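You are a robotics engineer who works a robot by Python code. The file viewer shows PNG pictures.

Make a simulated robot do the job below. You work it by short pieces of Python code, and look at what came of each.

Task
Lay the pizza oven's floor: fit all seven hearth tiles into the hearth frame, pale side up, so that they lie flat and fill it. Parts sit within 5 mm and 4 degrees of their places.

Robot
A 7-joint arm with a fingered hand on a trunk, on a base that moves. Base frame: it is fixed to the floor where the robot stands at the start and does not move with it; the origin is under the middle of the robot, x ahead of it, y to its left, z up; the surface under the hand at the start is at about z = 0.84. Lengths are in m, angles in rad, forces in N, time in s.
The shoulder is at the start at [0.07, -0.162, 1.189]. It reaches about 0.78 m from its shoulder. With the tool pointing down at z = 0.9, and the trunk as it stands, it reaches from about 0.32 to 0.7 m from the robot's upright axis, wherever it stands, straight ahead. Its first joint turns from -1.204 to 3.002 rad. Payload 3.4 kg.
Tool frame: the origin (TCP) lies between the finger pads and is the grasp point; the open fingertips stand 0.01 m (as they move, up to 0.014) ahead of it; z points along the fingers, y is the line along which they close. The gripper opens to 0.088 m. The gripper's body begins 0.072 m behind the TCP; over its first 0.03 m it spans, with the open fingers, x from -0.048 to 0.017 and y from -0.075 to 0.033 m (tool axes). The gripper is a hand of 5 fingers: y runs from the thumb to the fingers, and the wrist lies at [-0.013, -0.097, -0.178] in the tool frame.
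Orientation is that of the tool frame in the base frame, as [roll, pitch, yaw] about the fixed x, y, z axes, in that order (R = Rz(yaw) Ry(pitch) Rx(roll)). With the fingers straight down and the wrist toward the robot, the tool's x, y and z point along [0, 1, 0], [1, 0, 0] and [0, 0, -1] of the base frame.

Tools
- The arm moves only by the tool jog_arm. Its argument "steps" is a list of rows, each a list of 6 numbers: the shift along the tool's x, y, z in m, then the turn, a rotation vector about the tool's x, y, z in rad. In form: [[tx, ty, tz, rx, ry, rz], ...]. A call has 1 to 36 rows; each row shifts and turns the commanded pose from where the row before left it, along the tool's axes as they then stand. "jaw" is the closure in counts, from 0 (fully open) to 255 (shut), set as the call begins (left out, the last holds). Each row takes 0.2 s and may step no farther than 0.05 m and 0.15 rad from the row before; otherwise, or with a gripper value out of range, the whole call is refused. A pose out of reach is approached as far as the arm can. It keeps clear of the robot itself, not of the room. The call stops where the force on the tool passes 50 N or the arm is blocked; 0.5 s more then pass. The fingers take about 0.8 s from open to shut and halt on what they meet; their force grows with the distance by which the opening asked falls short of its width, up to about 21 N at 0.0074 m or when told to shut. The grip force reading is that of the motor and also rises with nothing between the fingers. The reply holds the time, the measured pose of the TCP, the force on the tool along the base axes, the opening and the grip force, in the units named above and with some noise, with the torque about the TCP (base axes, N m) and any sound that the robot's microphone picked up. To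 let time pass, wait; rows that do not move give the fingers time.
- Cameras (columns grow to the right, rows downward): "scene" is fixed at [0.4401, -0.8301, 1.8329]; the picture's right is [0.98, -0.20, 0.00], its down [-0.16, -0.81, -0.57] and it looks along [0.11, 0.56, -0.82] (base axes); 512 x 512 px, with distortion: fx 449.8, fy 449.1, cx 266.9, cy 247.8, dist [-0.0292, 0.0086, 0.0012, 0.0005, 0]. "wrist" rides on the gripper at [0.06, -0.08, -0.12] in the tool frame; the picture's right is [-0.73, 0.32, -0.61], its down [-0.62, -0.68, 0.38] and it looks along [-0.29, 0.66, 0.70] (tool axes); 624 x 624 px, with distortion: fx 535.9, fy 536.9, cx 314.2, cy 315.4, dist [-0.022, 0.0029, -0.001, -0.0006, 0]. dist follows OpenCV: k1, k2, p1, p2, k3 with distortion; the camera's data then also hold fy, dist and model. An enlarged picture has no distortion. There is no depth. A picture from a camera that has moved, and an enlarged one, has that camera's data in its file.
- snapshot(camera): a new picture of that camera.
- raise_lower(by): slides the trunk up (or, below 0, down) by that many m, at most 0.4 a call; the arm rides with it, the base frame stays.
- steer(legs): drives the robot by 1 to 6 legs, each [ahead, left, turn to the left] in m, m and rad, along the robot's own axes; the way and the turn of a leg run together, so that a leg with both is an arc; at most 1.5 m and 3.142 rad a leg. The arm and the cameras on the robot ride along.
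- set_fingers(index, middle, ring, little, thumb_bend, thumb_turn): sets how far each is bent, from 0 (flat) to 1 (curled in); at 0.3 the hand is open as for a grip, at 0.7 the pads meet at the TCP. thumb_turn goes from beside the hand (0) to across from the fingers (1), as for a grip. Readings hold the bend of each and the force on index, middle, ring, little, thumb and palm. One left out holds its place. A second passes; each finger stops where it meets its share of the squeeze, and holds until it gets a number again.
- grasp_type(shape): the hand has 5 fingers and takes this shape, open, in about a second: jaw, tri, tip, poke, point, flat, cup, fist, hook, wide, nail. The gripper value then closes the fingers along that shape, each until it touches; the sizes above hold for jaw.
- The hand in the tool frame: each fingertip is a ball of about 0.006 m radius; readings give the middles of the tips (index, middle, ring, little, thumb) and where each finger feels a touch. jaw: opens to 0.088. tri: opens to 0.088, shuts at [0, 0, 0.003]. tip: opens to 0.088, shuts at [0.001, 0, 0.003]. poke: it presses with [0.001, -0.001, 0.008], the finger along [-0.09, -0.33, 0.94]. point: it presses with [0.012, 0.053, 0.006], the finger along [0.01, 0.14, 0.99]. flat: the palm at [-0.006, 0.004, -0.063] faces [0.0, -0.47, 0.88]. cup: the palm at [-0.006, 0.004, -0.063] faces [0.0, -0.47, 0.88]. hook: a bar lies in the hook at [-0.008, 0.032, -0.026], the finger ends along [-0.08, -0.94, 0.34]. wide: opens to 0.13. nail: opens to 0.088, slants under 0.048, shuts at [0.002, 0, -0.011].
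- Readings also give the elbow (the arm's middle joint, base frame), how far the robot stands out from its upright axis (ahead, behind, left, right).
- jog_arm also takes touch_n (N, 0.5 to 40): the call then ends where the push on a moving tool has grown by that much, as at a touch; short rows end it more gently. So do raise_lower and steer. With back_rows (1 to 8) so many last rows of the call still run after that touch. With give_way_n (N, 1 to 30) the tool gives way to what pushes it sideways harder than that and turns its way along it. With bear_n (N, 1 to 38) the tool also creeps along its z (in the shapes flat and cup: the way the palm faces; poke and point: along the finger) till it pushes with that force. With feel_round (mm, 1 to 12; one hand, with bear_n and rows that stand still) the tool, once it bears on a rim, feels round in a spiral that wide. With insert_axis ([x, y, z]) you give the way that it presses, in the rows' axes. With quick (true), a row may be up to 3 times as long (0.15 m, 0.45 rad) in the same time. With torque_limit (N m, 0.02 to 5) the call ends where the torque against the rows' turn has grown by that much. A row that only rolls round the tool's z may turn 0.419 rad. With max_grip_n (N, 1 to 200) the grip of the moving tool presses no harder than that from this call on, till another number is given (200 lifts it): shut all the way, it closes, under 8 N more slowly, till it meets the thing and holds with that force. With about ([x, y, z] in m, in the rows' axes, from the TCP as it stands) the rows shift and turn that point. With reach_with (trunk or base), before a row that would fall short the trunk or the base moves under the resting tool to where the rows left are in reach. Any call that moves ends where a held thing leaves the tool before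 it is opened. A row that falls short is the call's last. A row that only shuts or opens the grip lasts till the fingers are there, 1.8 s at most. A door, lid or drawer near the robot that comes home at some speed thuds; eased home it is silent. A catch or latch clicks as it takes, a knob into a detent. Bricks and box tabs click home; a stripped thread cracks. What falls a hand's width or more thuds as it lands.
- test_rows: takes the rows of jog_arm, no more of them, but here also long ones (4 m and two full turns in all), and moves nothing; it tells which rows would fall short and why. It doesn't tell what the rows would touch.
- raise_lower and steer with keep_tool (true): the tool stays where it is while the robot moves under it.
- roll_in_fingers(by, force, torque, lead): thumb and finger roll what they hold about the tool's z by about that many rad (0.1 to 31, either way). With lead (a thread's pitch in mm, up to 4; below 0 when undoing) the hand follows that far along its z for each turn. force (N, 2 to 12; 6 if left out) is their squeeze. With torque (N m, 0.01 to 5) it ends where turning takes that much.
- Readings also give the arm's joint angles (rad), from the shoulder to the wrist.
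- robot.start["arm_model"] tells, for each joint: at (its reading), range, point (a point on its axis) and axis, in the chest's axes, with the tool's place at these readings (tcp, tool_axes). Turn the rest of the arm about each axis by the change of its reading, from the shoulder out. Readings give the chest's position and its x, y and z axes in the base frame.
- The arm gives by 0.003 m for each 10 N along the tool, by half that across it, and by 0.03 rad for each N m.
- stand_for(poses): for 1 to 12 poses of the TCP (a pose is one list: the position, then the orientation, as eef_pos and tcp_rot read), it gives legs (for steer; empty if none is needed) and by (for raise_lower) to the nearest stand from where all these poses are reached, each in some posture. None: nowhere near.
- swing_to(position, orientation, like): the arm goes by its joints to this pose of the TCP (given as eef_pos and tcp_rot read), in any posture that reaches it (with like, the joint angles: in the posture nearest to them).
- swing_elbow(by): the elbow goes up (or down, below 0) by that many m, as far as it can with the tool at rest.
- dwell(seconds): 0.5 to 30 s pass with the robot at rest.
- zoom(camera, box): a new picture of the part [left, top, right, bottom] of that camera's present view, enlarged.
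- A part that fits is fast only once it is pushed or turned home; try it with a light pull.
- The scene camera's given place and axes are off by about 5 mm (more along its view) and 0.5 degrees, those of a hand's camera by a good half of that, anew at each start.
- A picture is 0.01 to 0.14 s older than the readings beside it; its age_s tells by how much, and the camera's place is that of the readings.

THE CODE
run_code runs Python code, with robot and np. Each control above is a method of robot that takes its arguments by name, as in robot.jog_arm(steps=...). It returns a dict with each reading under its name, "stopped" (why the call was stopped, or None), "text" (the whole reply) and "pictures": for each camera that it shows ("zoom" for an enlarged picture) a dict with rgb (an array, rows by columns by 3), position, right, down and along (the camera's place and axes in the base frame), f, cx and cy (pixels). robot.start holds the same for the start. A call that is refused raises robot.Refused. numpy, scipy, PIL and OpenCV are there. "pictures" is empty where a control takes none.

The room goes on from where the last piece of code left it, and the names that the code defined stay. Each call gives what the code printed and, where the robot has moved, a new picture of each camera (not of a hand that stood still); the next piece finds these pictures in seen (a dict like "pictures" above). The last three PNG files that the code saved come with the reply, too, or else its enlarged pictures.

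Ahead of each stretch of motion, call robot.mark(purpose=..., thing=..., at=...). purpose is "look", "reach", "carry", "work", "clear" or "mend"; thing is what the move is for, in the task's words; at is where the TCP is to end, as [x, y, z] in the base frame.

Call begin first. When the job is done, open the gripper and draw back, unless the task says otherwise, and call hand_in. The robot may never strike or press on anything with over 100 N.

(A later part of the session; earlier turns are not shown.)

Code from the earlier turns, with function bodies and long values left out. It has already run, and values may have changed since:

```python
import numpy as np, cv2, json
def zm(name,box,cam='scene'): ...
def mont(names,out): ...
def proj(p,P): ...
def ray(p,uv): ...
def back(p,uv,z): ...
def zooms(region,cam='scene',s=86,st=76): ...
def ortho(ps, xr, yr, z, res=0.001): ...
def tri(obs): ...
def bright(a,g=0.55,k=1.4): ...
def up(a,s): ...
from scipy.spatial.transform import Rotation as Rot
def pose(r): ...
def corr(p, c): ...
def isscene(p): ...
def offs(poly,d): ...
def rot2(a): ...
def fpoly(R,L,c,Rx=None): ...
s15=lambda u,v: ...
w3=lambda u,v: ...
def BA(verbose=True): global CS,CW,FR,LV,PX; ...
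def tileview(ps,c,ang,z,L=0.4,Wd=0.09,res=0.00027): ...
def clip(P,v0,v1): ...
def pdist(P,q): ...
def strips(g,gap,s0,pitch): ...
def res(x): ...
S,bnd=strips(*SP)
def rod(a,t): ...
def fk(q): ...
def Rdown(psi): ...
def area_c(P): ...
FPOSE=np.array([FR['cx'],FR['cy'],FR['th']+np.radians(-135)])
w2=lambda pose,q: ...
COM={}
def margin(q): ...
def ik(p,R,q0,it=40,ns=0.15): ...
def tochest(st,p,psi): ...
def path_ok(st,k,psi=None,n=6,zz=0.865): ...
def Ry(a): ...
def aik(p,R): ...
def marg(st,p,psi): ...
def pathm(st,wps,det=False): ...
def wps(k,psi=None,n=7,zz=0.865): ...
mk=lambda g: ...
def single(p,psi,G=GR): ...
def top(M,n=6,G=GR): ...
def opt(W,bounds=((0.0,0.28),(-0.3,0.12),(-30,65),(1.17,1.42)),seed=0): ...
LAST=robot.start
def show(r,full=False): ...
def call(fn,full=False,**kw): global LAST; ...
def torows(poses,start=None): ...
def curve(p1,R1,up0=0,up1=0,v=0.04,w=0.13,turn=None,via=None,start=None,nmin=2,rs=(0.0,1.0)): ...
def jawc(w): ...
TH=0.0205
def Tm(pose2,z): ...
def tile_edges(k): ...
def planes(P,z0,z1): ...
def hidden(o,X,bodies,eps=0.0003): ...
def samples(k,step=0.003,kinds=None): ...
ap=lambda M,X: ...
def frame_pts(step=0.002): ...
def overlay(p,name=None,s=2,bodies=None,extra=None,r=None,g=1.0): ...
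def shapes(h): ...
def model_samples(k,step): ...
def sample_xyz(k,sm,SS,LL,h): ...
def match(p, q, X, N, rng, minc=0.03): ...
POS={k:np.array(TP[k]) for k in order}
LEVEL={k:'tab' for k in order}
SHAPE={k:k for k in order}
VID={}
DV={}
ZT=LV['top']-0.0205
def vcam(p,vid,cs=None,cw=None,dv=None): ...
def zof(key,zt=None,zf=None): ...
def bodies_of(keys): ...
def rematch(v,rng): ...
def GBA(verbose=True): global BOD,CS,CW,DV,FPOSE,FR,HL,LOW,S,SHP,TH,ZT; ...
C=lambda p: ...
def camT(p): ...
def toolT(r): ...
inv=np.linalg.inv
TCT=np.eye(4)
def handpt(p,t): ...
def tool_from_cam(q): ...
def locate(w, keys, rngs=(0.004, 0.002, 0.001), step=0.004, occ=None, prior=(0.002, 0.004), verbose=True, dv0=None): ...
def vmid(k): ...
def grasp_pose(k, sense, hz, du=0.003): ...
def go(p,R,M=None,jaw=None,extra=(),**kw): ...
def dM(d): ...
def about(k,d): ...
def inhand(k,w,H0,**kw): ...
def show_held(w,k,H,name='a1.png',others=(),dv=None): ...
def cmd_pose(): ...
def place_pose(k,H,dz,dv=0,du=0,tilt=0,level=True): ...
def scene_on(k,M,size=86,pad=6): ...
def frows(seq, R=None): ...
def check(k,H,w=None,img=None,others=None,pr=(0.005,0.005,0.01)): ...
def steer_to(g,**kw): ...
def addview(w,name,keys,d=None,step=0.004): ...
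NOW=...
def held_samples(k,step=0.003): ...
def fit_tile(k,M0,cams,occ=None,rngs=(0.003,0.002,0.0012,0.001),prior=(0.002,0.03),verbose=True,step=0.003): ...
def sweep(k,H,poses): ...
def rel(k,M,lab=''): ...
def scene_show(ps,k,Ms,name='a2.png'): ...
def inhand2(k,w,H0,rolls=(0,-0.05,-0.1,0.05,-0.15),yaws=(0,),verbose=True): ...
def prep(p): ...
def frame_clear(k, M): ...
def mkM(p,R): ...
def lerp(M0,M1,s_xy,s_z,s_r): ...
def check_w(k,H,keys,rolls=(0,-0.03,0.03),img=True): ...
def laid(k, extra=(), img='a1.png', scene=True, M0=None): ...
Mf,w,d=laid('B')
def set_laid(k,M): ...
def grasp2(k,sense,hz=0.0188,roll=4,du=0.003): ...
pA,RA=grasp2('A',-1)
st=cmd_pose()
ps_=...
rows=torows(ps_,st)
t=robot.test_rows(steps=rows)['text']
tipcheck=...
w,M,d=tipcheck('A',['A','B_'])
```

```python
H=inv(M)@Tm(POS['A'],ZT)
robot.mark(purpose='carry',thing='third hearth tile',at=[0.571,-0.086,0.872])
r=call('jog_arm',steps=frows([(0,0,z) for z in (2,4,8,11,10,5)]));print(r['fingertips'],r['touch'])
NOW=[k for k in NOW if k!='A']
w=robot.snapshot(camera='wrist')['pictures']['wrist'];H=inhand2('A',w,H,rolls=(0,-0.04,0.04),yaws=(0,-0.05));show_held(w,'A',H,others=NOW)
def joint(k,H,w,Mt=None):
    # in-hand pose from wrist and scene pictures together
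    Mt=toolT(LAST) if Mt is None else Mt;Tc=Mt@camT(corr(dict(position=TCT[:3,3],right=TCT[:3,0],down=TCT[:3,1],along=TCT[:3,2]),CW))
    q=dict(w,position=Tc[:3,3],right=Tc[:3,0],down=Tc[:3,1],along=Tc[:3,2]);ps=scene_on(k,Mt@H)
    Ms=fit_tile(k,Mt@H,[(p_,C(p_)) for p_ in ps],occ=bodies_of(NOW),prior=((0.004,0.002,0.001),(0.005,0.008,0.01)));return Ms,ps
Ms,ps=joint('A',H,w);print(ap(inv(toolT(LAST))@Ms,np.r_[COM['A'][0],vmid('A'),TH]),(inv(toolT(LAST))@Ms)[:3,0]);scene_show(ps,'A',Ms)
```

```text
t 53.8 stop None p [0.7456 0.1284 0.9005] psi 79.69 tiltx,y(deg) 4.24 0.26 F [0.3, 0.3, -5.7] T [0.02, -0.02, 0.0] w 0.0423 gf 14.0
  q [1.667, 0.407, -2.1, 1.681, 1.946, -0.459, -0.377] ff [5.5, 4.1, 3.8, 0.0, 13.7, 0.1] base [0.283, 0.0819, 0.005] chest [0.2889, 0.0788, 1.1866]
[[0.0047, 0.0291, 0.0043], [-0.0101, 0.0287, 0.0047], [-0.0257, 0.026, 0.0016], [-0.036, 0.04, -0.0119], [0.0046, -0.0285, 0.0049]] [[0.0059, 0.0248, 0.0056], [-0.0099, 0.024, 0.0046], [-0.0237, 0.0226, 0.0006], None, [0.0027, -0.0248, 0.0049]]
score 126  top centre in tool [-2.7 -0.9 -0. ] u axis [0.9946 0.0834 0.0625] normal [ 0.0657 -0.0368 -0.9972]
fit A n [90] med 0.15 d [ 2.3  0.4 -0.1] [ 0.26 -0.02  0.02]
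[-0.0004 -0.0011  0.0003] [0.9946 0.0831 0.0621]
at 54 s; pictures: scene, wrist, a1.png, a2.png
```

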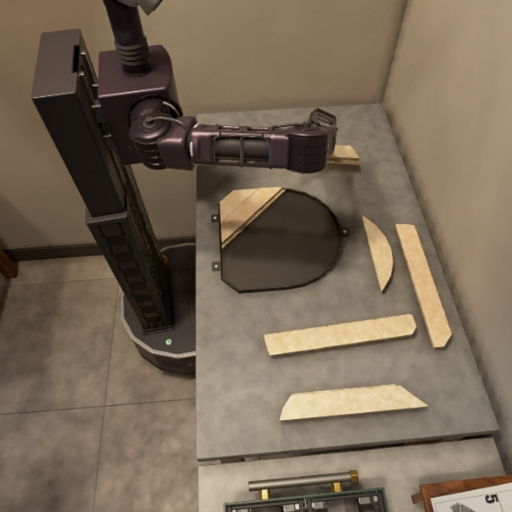

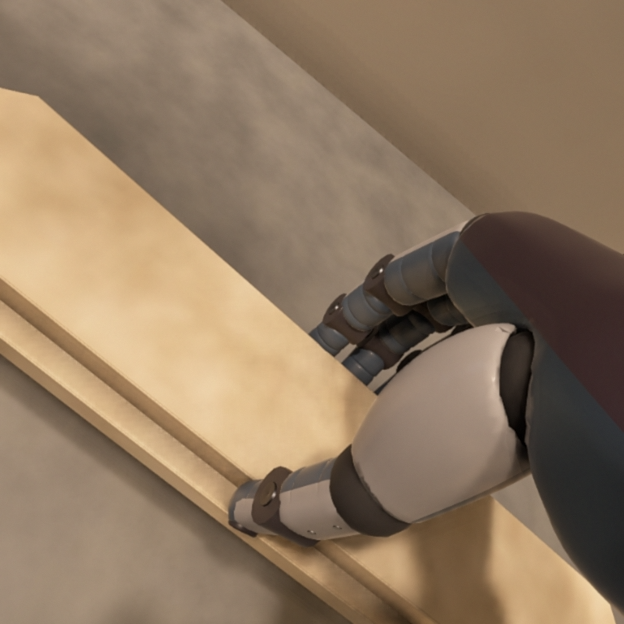

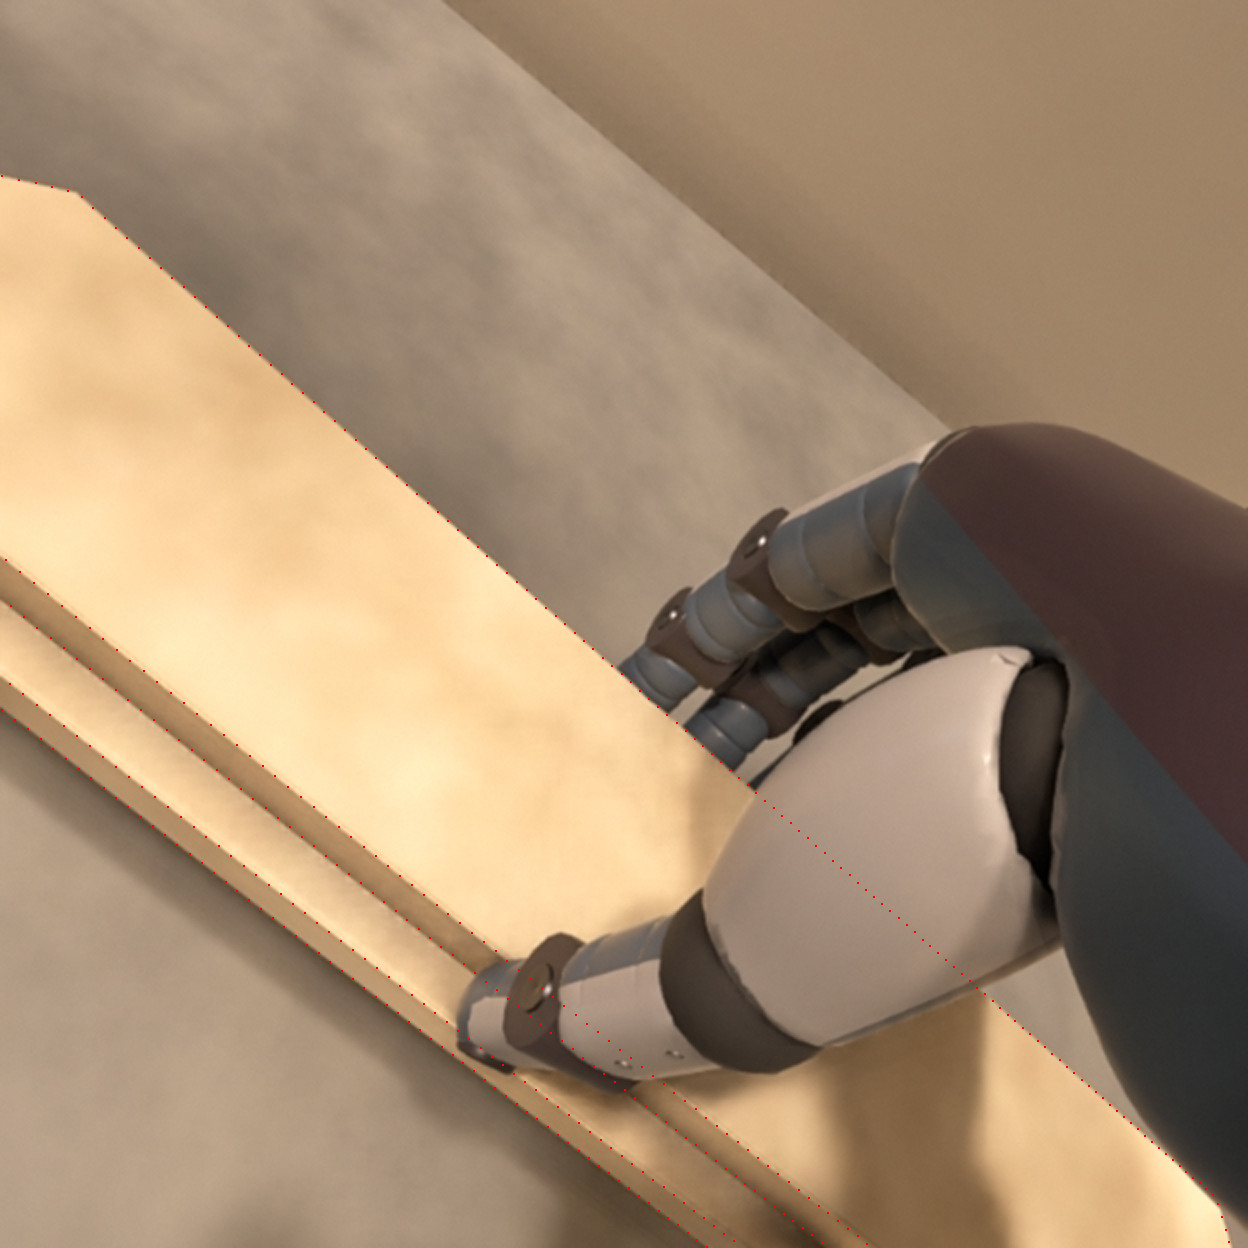

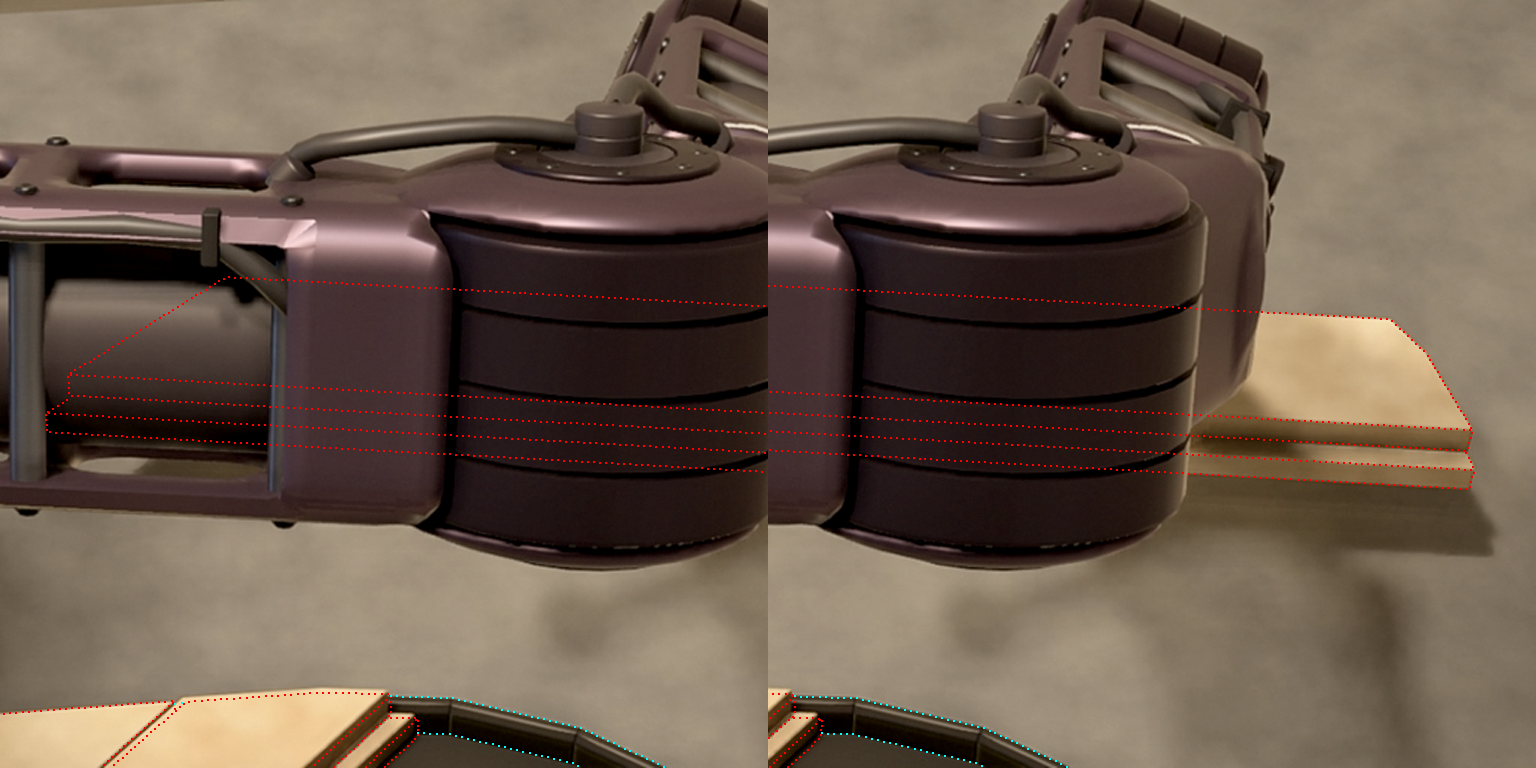

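```python
H=H@about('A',np.array([0.001,0,0,0,0,0]))
p,R=place_pose('A',H,0.020,0.005,tilt=np.radians(11));p2,R2=place_pose('A',H,-0.001,0.002,tilt=np.radians(11))
st=cmd_pose();ps_=curve(p,R,0.02,0.035,v=0.03,w=0.08,start=st,rs=(0.05,0.92));sweep('A',H,ps_)
rows=torows(ps_,st);t=robot.test_rows(steps=rows+torows([(p2,R2)],(p,R)))['text'];print(len(rows),t)
if t.startswith('every'):
    robot.mark(purpose='carry',thing='third hearth tile',at=[float(x) for x in p2])
    r=call('jog_arm',steps=rows);print(r['touch'],p)
    H,Ml,w=check_w('A',H,['F_','B_']);Ms,ps=joint('A',H,w);rel('A',Ms,'scene  ');scene_show(ps,'A',Ms)
```

```text
wall [157 163 170 177 185 194 203 213 223 235 247 260 274 290 307 320 322] 
height [40 44 47 48 49 50 50 50 50 50 49 48 46 43 39 31 24] north 222
17 every row is in reach
fingertips at the last pose, as now bent (base frame): [[0.546, -0.072, 0.871], [0.557, -0.062, 0.869], [0.57, -0.053, 0.872], [0.57, -0.037, 0.887], [0.585, -0.112, 0.862]]
t 57.9 stop None p [ 0.5709 -0.0903  0.8916] psi 133.29 tiltx,y(deg) 2.58 8.76 F [0.0, 0.0, -7.1] T [-0.02, 0.03, 0.03] w 0.0423 gf 13.5
  q [1.48, 1.117, -1.958, 2.037, 2.176, -1.175, -1.684] ff [5.4, 3.8, 3.6, 0.0, 14.1, 0.1] base [0.283, 0.0819, 0.005] chest [0.286, 0.0772, 1.1855]
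[[0.0059, 0.0255, 0.0045], [-0.01, 0.0235, 0.004], [-0.024, 0.0222, 0.0008], None, [0.003, -0.0248, 0.005]] [ 0.5717 -0.0917  0.8925]
score 78  top centre in tool [-2.4 -1.1  0.5] u axis [0.9929 0.1011 0.0625] normal [ 0.0673 -0.0447 -0.9967]
reading A pivot du,dv,dz mm [-0.3  3.4 18.4] tilt 11.42 roll(+u end up) -0.09 yaw -1.35
camera  A pivot du,dv,dz mm [ 0.1  4.7 19.2] tilt 11.35 roll(+u end up) -0.17 yaw -1.38
locate dv [-1.6 -0.2 -0.6  2.9 -0.6 -0.7] n {'F_': 35, 'B_': 22} med 0.12 sd [0.8 0.8 1.3 3.1 2.9 2.6] tool [ 0.5704 -0.093   0.892 ]
located A pivot du,dv,dz mm [ 1.7  5.2 18.8] tilt 11.44 roll(+u end up) -0.13 yaw -1.24
fit A n [35, 43, 7, 9] med 0.06 d [ 2.7  0.  -0.1] [ 0.01 -0.06  0.03]
scene   A pivot du,dv,dz mm [ 2.4  3.3 18.3] tilt 11.41 roll(+u end up) -0.04 yaw -1.30
at 58 s; pictures: scene, wrist, a1.png, a2.png
```

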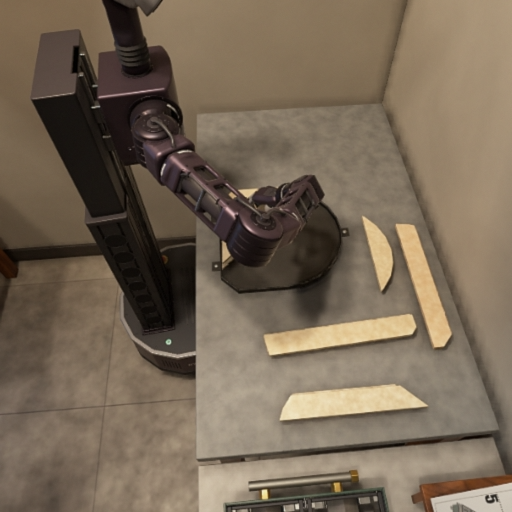

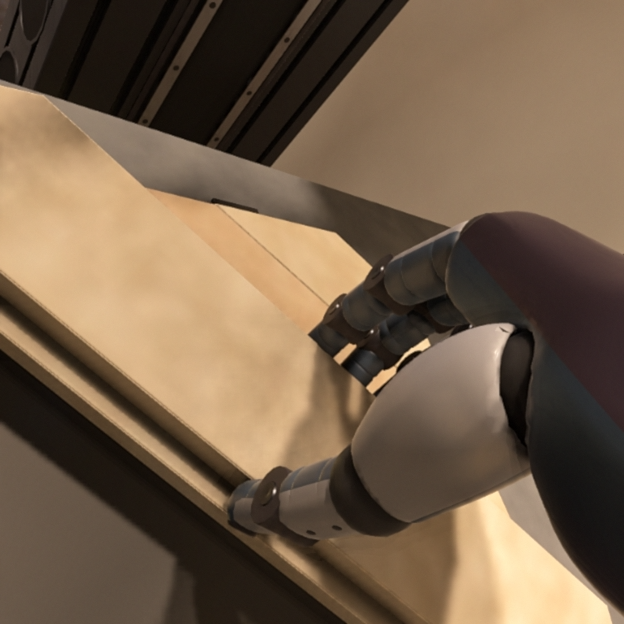

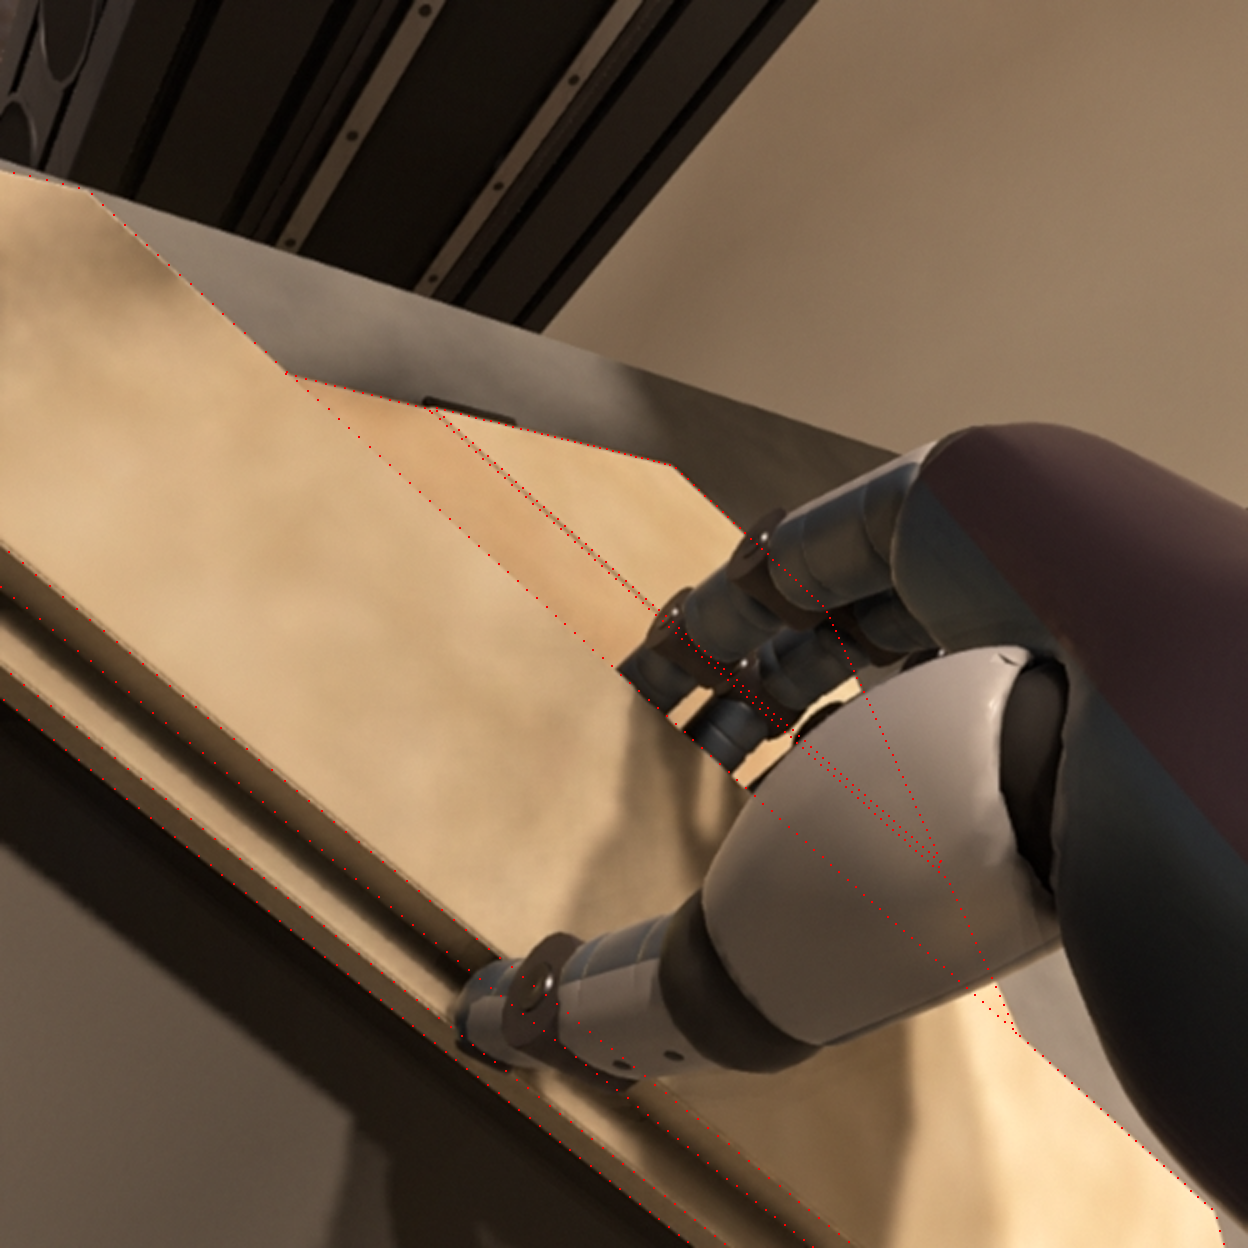

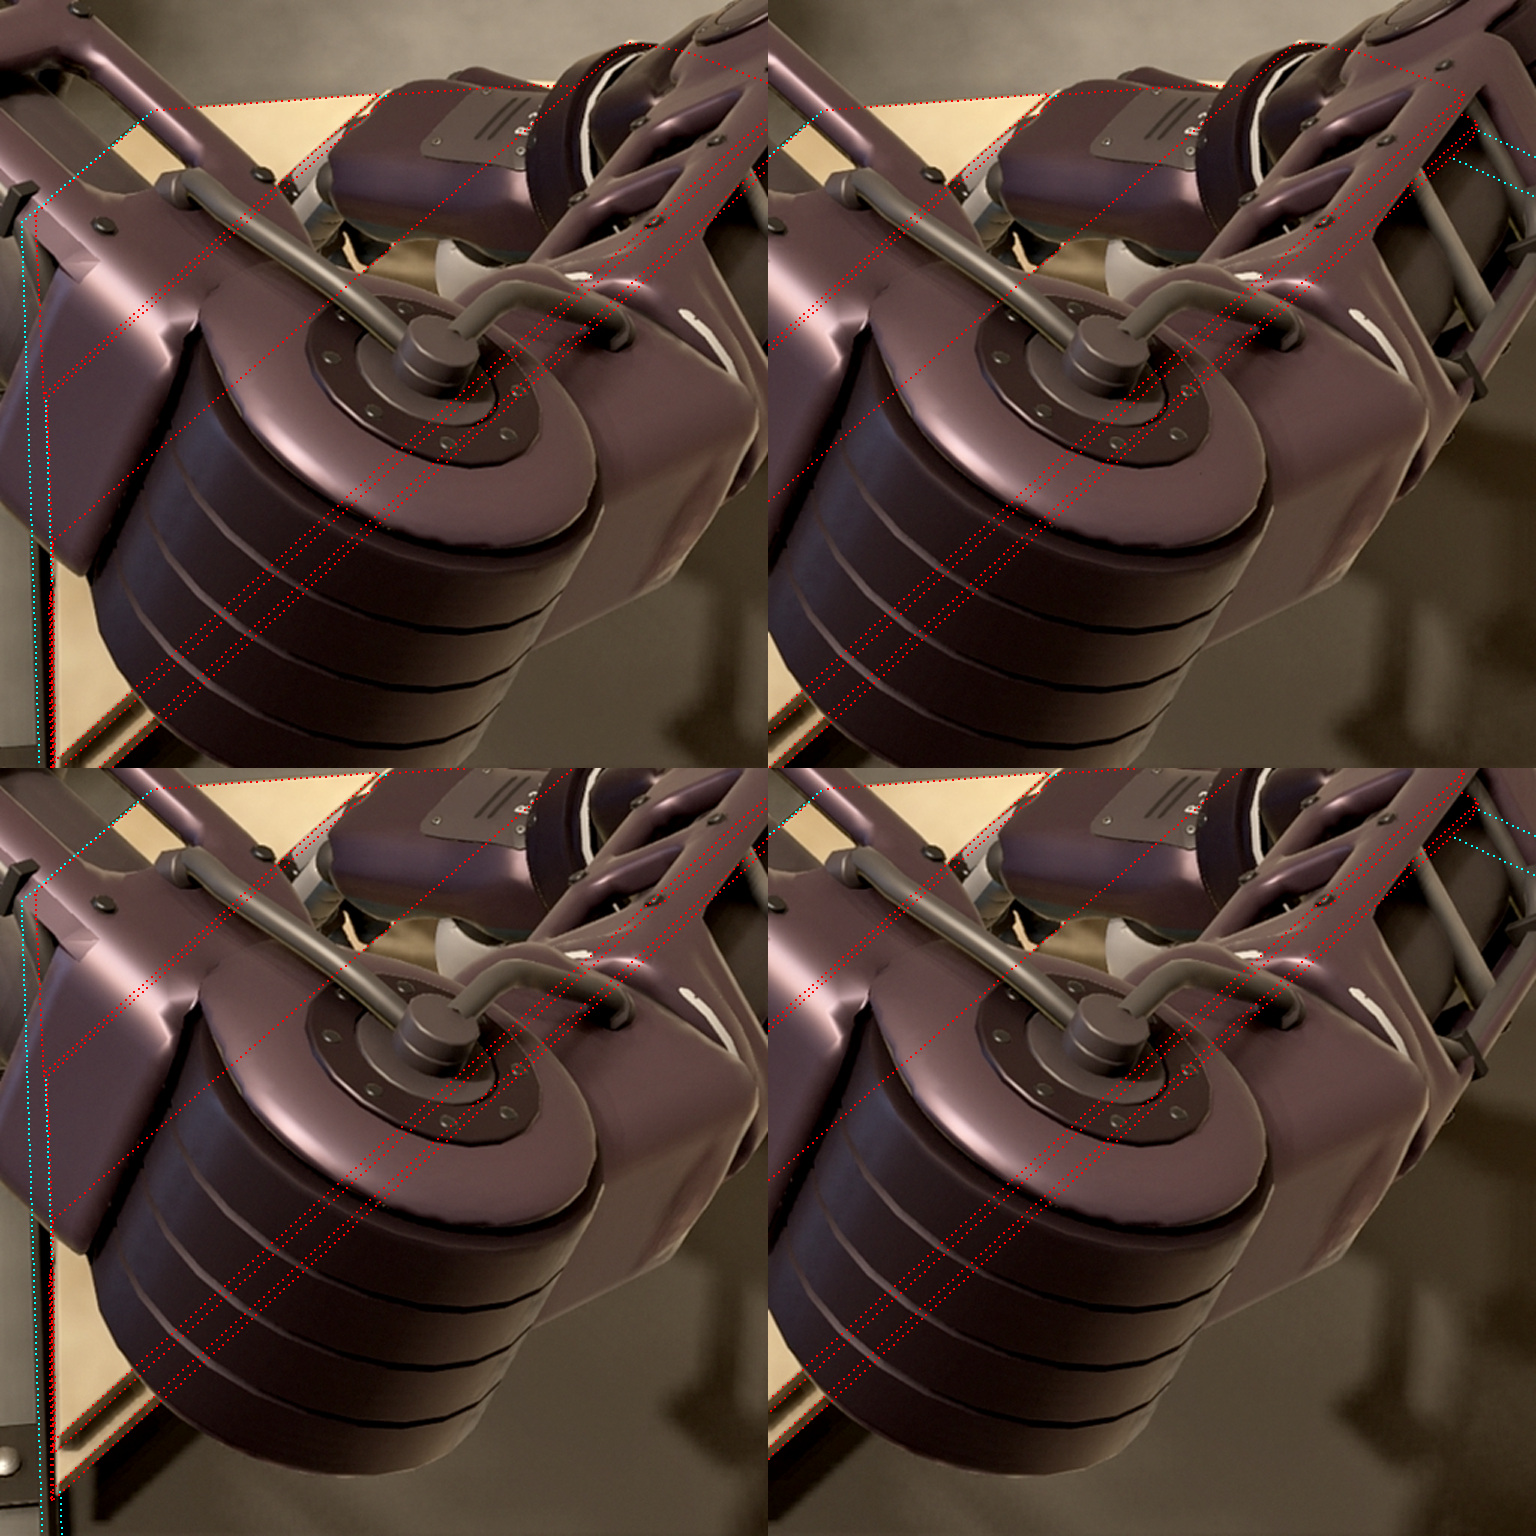

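```python
r=call('jog_arm',steps=frows([(0.2,0,-2,0.1,0,0.5),(0.2,0,-3.5,0.1,0,0.6),(0,0,-4,0,0,0.3),(0,-0.3,-4),(0,-0.4,-2.5),(0,-0.4,-1.5),(0,-0.3,-1.2),(0,0,-1),(0,0,-1),(0,0,-1)]),touch_n=3.5);print(r['touch'])
H,Ml,w=check_w('A',H,['F_','B_']);Ms,ps=joint('A',H,w);rel('A',Ms,'scene  ')
p_=zm('sw',[205,215,265,275]);overlay(p_,'a2.png',bodies=dict(bodies_of(NOW),A=Ms),g=0.7)
```

```text
t 60.6 stop stopped in row 10: the force on the tool changed by as much as was asked; the commanded pose now lies on the row's line, as far along as the tool got p [ 0.5694 -0.0917  0.8709] psi 134.93 tiltx,y(deg) 2.46 8.53 F [0.1, -1.1, -5.3] T [-0.02, 0.02, -0.01] w 0.0424 gf 14.2
  q [1.428, 1.089, -1.963, 2.005, 2.145, -1.155, -1.726] ff [5.1, 5.2, 3.6, 0.0, 14.3, 0.0] base [0.283, 0.0819, 0.005] chest [0.286, 0.0772, 1.1854]
[[0.0058, 0.0257, 0.0048], [-0.0095, 0.0249, 0.0064], [-0.0236, 0.0214, 0.001], None, [0.0049, -0.0255, 0.005]]
score 60  top centre in tool [-2.6 -1.1  0.2] u axis [0.993  0.1027 0.0582] normal [ 0.0628 -0.0428 -0.9971]
reading A pivot du,dv,dz mm [ 0.8  3.7 -1.9] tilt 11.07 roll(+u end up) 0.03 yaw 0.22
camera  A pivot du,dv,dz mm [ 1.2  3.3 -0.6] tilt 11.07 roll(+u end up) -0.11 yaw 0.24
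locate dv [-0.7  0.1 -0.3  1.2 -0.  -0.9] n {'F_': 32, 'B_': 29} med 0.07 sd [0.7 0.6 1.1 2.5 2.6 2.5] tool [ 0.5685 -0.0924  0.872 ]
located A pivot du,dv,dz mm [ 1.8  3.7 -0.9] tilt 11.11 roll(+u end up) -0.13 yaw 0.31
fit A n [47, 51, 23, 24] med 0.14 d [-0.1 -1.6  0.2] [ 0.02 -0.06  0.06]
scene   A pivot du,dv,dz mm [ 0.8  2.2 -1.4] tilt 11.05 roll(+u end up) 0.08 yaw 0.29
sw {'position': array([ 0.4401, -0.8301,  1.8329]), 'right': array([ 0.9803, -0.1974,  0.    ]), 'down': array([-0.1624, -0.8063, -0.5688]), 'along': array([ 0.1123,  0.5576, -0.8225]), 'f': 3829.8, 'cx': 527.8, 'cy': 280.1, 'age_s': 0.035, 'rgb': (512, 512, 3)}
at 61 s; pictures: scene, wrist, a1.png, sw.png, a2.png
```

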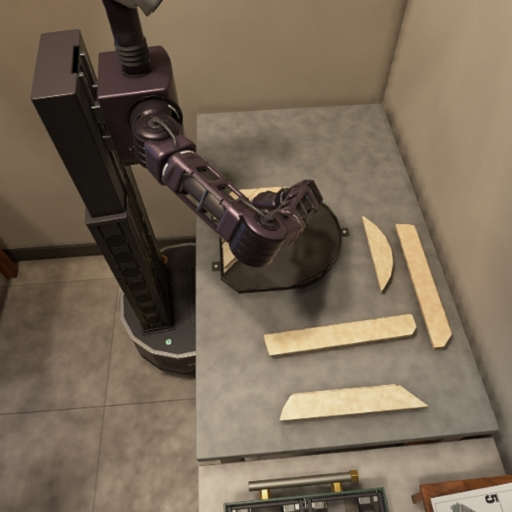

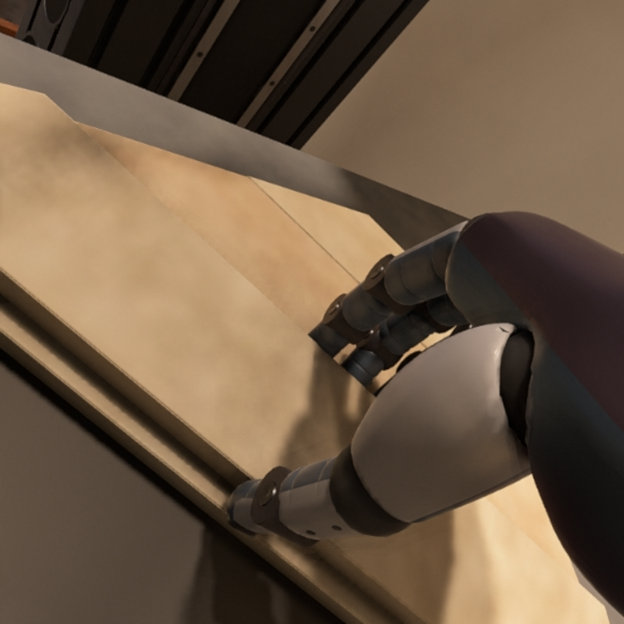

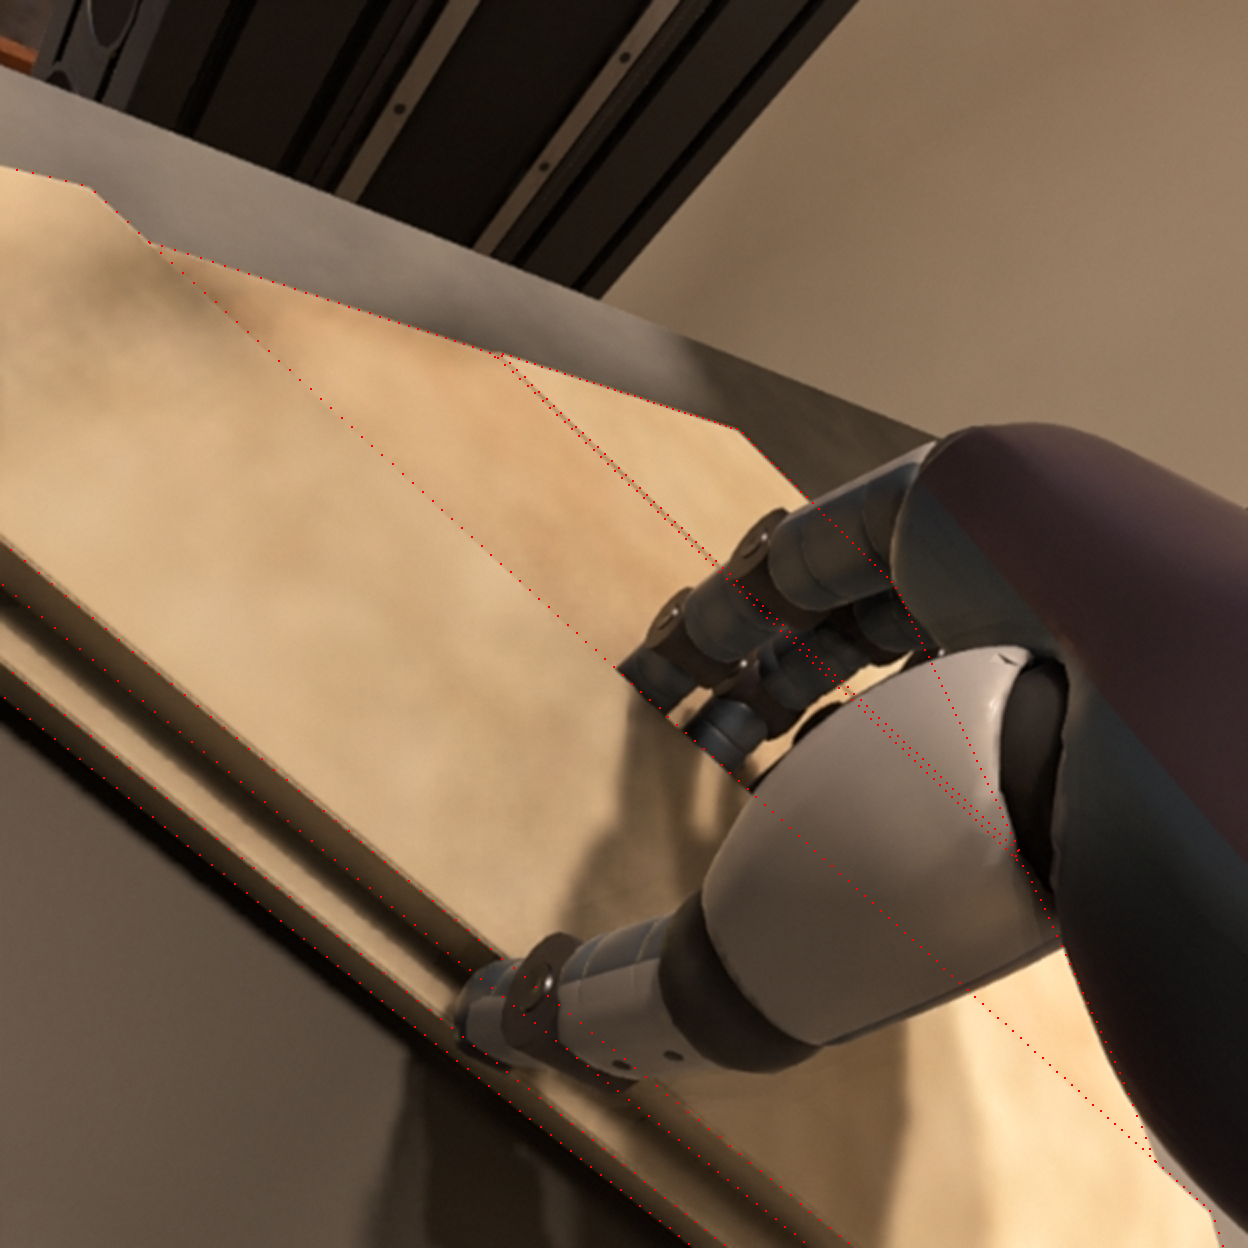

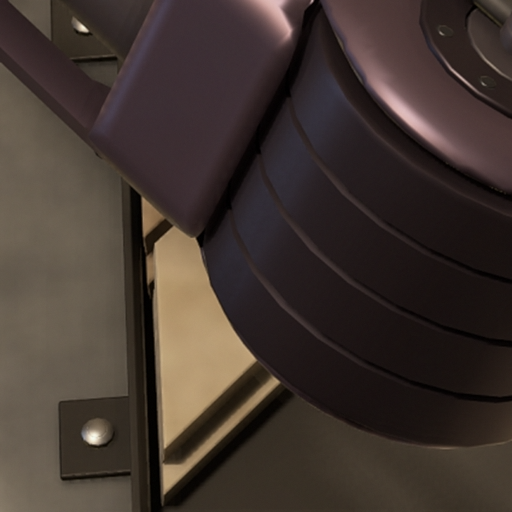

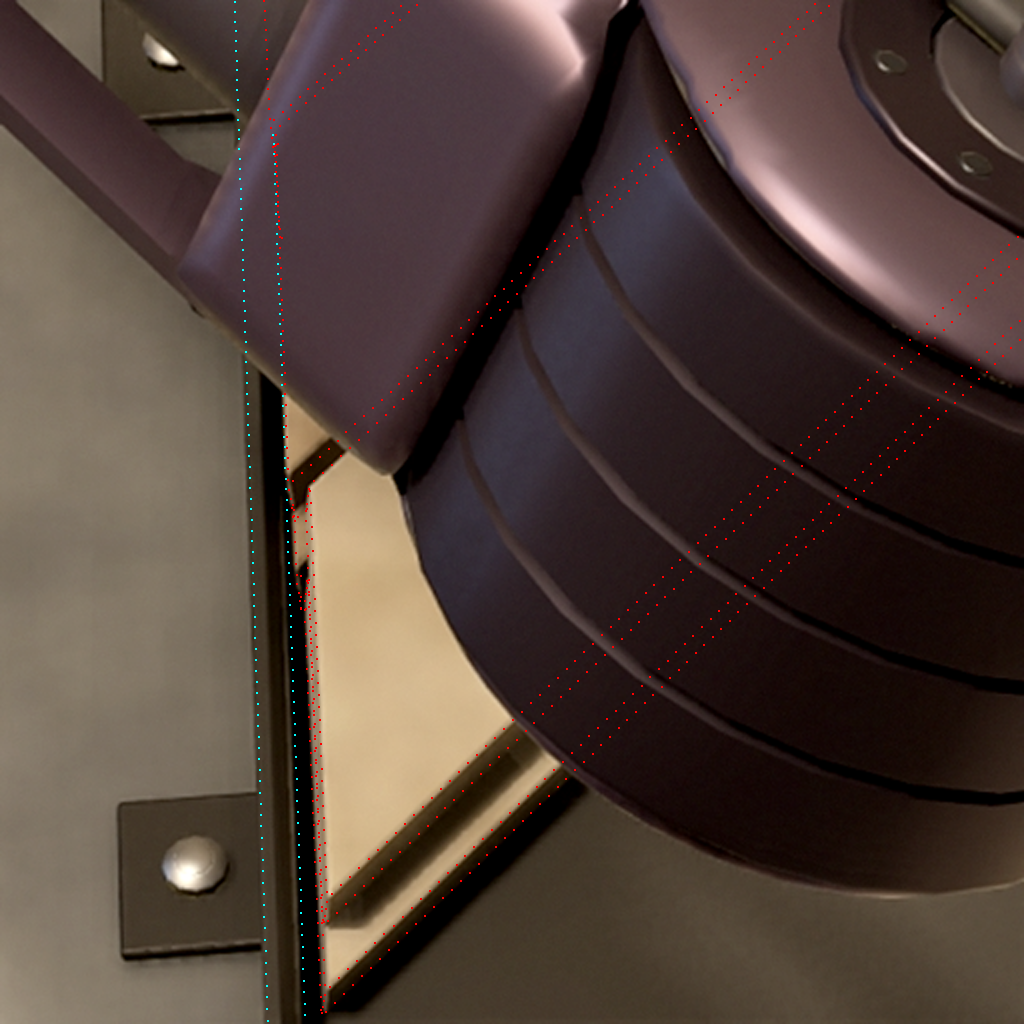

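```python
r=call('jog_arm',steps=[[0]*6],jaw=jawc(0.058));print(r['fingertips'])
X=ap(inv(Tm(FPOSE,FR['zf']))@toolT(r),np.array(r['fingertips']));print(X*1000,S['A'][:,1].max())
Mf,w,d=laid('A',M0=Tm(FPOSE,FR['zf'])@dM(np.array([0.001,0.003,0,0,0,0])))
```

```text
t 62.2 stop None p [ 0.5701 -0.0926  0.8718] psi 134.90 tiltx,y(deg) 2.29 8.48 F [-0.4, 0.9, -0.6] T [0.05, -0.01, 0.03] w 0.0581 gf 0.1
  q [1.426, 1.089, -1.962, 2.0, 2.147, -1.159, -1.731] ff [0.0, 0.0, 0.1, 0.1, 0.0, 0.0] base [0.283, 0.0819, 0.005] chest [0.2855, 0.0776, 1.1855]
[[0.0055, 0.0346, 0.0034], [-0.0089, 0.0352, 0.0033], [-0.0228, 0.0349, -0.0004], [-0.0363, 0.0358, -0.0115], [-0.0002, -0.0357, 0.0023]]
[[ 21.0695 -95.5431  27.4469]
 [  6.831  -97.7441  27.0586]
 [ -7.208  -98.4902  30.1147]
 [-21.1374 -99.3157  40.6769]
 [  7.909  -26.9022  17.9066]] -0.04568055057237944
locate dv [-1.9  0.6 -0.2  1.9  0.3 -1.3] n {'F_': 31, 'B_': 54} med 0.13 sd [0.7 0.7 0.8 2.9 2.8 2.4] tool [ 0.5688 -0.0929  0.8716]
fit A n [103, 48, 53, 20, 22] med 0.19 d [-1.5  0.9 -2.1] [-1.59  0.56 -0.17]
laid A pivot du,dv,dz mm [-0.6  3.3 -2.9] tilt 1.59 roll(+u end up) -0.56 yaw -0.18
at 62 s; pictures: scene, wrist, a1.png
```

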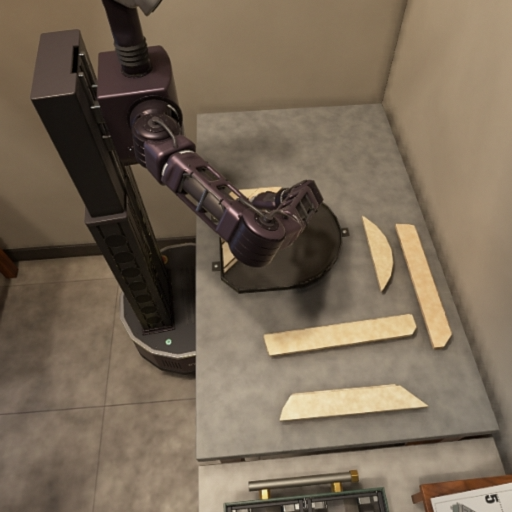

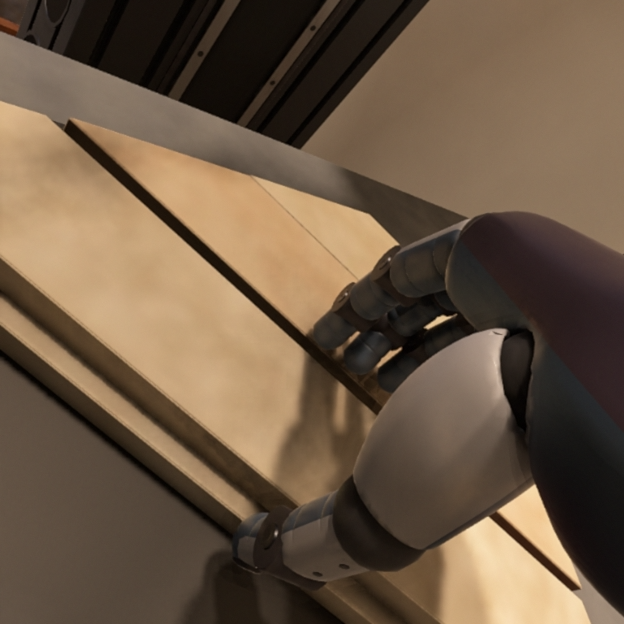

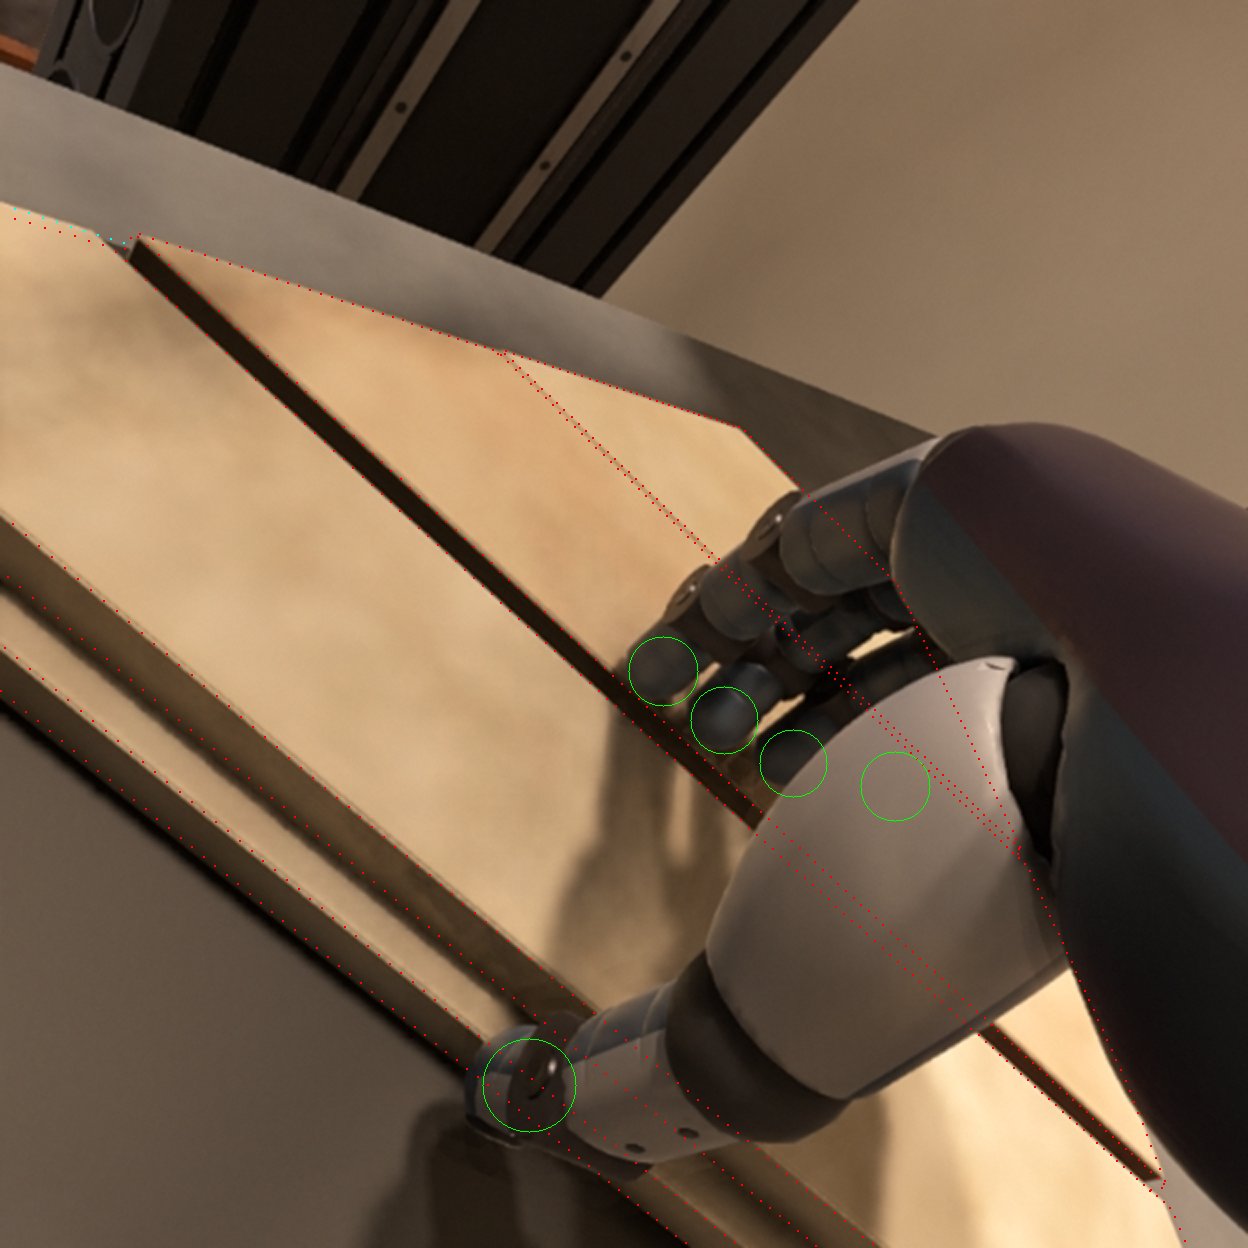

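```python
robot.mark(purpose='work',thing='third hearth tile',at=[0.560,-0.080,0.872])
r=call('jog_arm',steps=frows([(0,-v,0) for v in (3,4,3,2,2,1.5,1.5,1.2,1,1)]),touch_n=10);print(r['fingertips'],r['touch'])
Mf,w,d=laid('A',M0=Tm(FPOSE,FR['zf'])@dM(np.array([0.0,0.0,0,0,0,0])))
```

```text
t 64.7 stop None p [ 0.5588 -0.0768  0.8721] psi 134.90 tiltx,y(deg) 2.29 8.36 F [2.8, -4.8, 1.4] T [-0.03, 0.0, -0.02] w 0.0609 gf 0.0
  q [1.417, 1.075, -1.962, 2.061, 2.114, -1.11, -1.662] ff [0.1, 1.5, 0.0, 0.1, 6.8, 0.0] base [0.283, 0.0819, 0.005] chest [0.2874, 0.0757, 1.1842]
[[0.0055, 0.0346, 0.0034], [-0.0092, 0.0348, 0.0046], [-0.0228, 0.0349, -0.0004], [-0.0363, 0.0358, -0.0115], [0.0013, -0.0389, 0.0023]] [None, [-0.0132, 0.0366, 0.0099], None, None, [-0.0002, -0.035, 0.0036]]
locate dv [-2.4  2.2 -3.1  6.2  0.6  3.6] n {'F_': 32, 'B_': 81} med 0.13 sd [0.8 0.8 0.6 3.4 3.1 1.1] tool [ 0.5596 -0.0801  0.8723]
fit A n [45, 55, 59, 25, 25] med 0.41 d [ 0.9  0.5 -0.4] [-2.02 -0.23 -0.65]
laid A pivot du,dv,dz mm [ 1.3 -0.3 -1.5] tilt 2.02 roll(+u end up) 0.25 yaw -0.65
at 65 s; pictures: scene, wrist, a1.png
```

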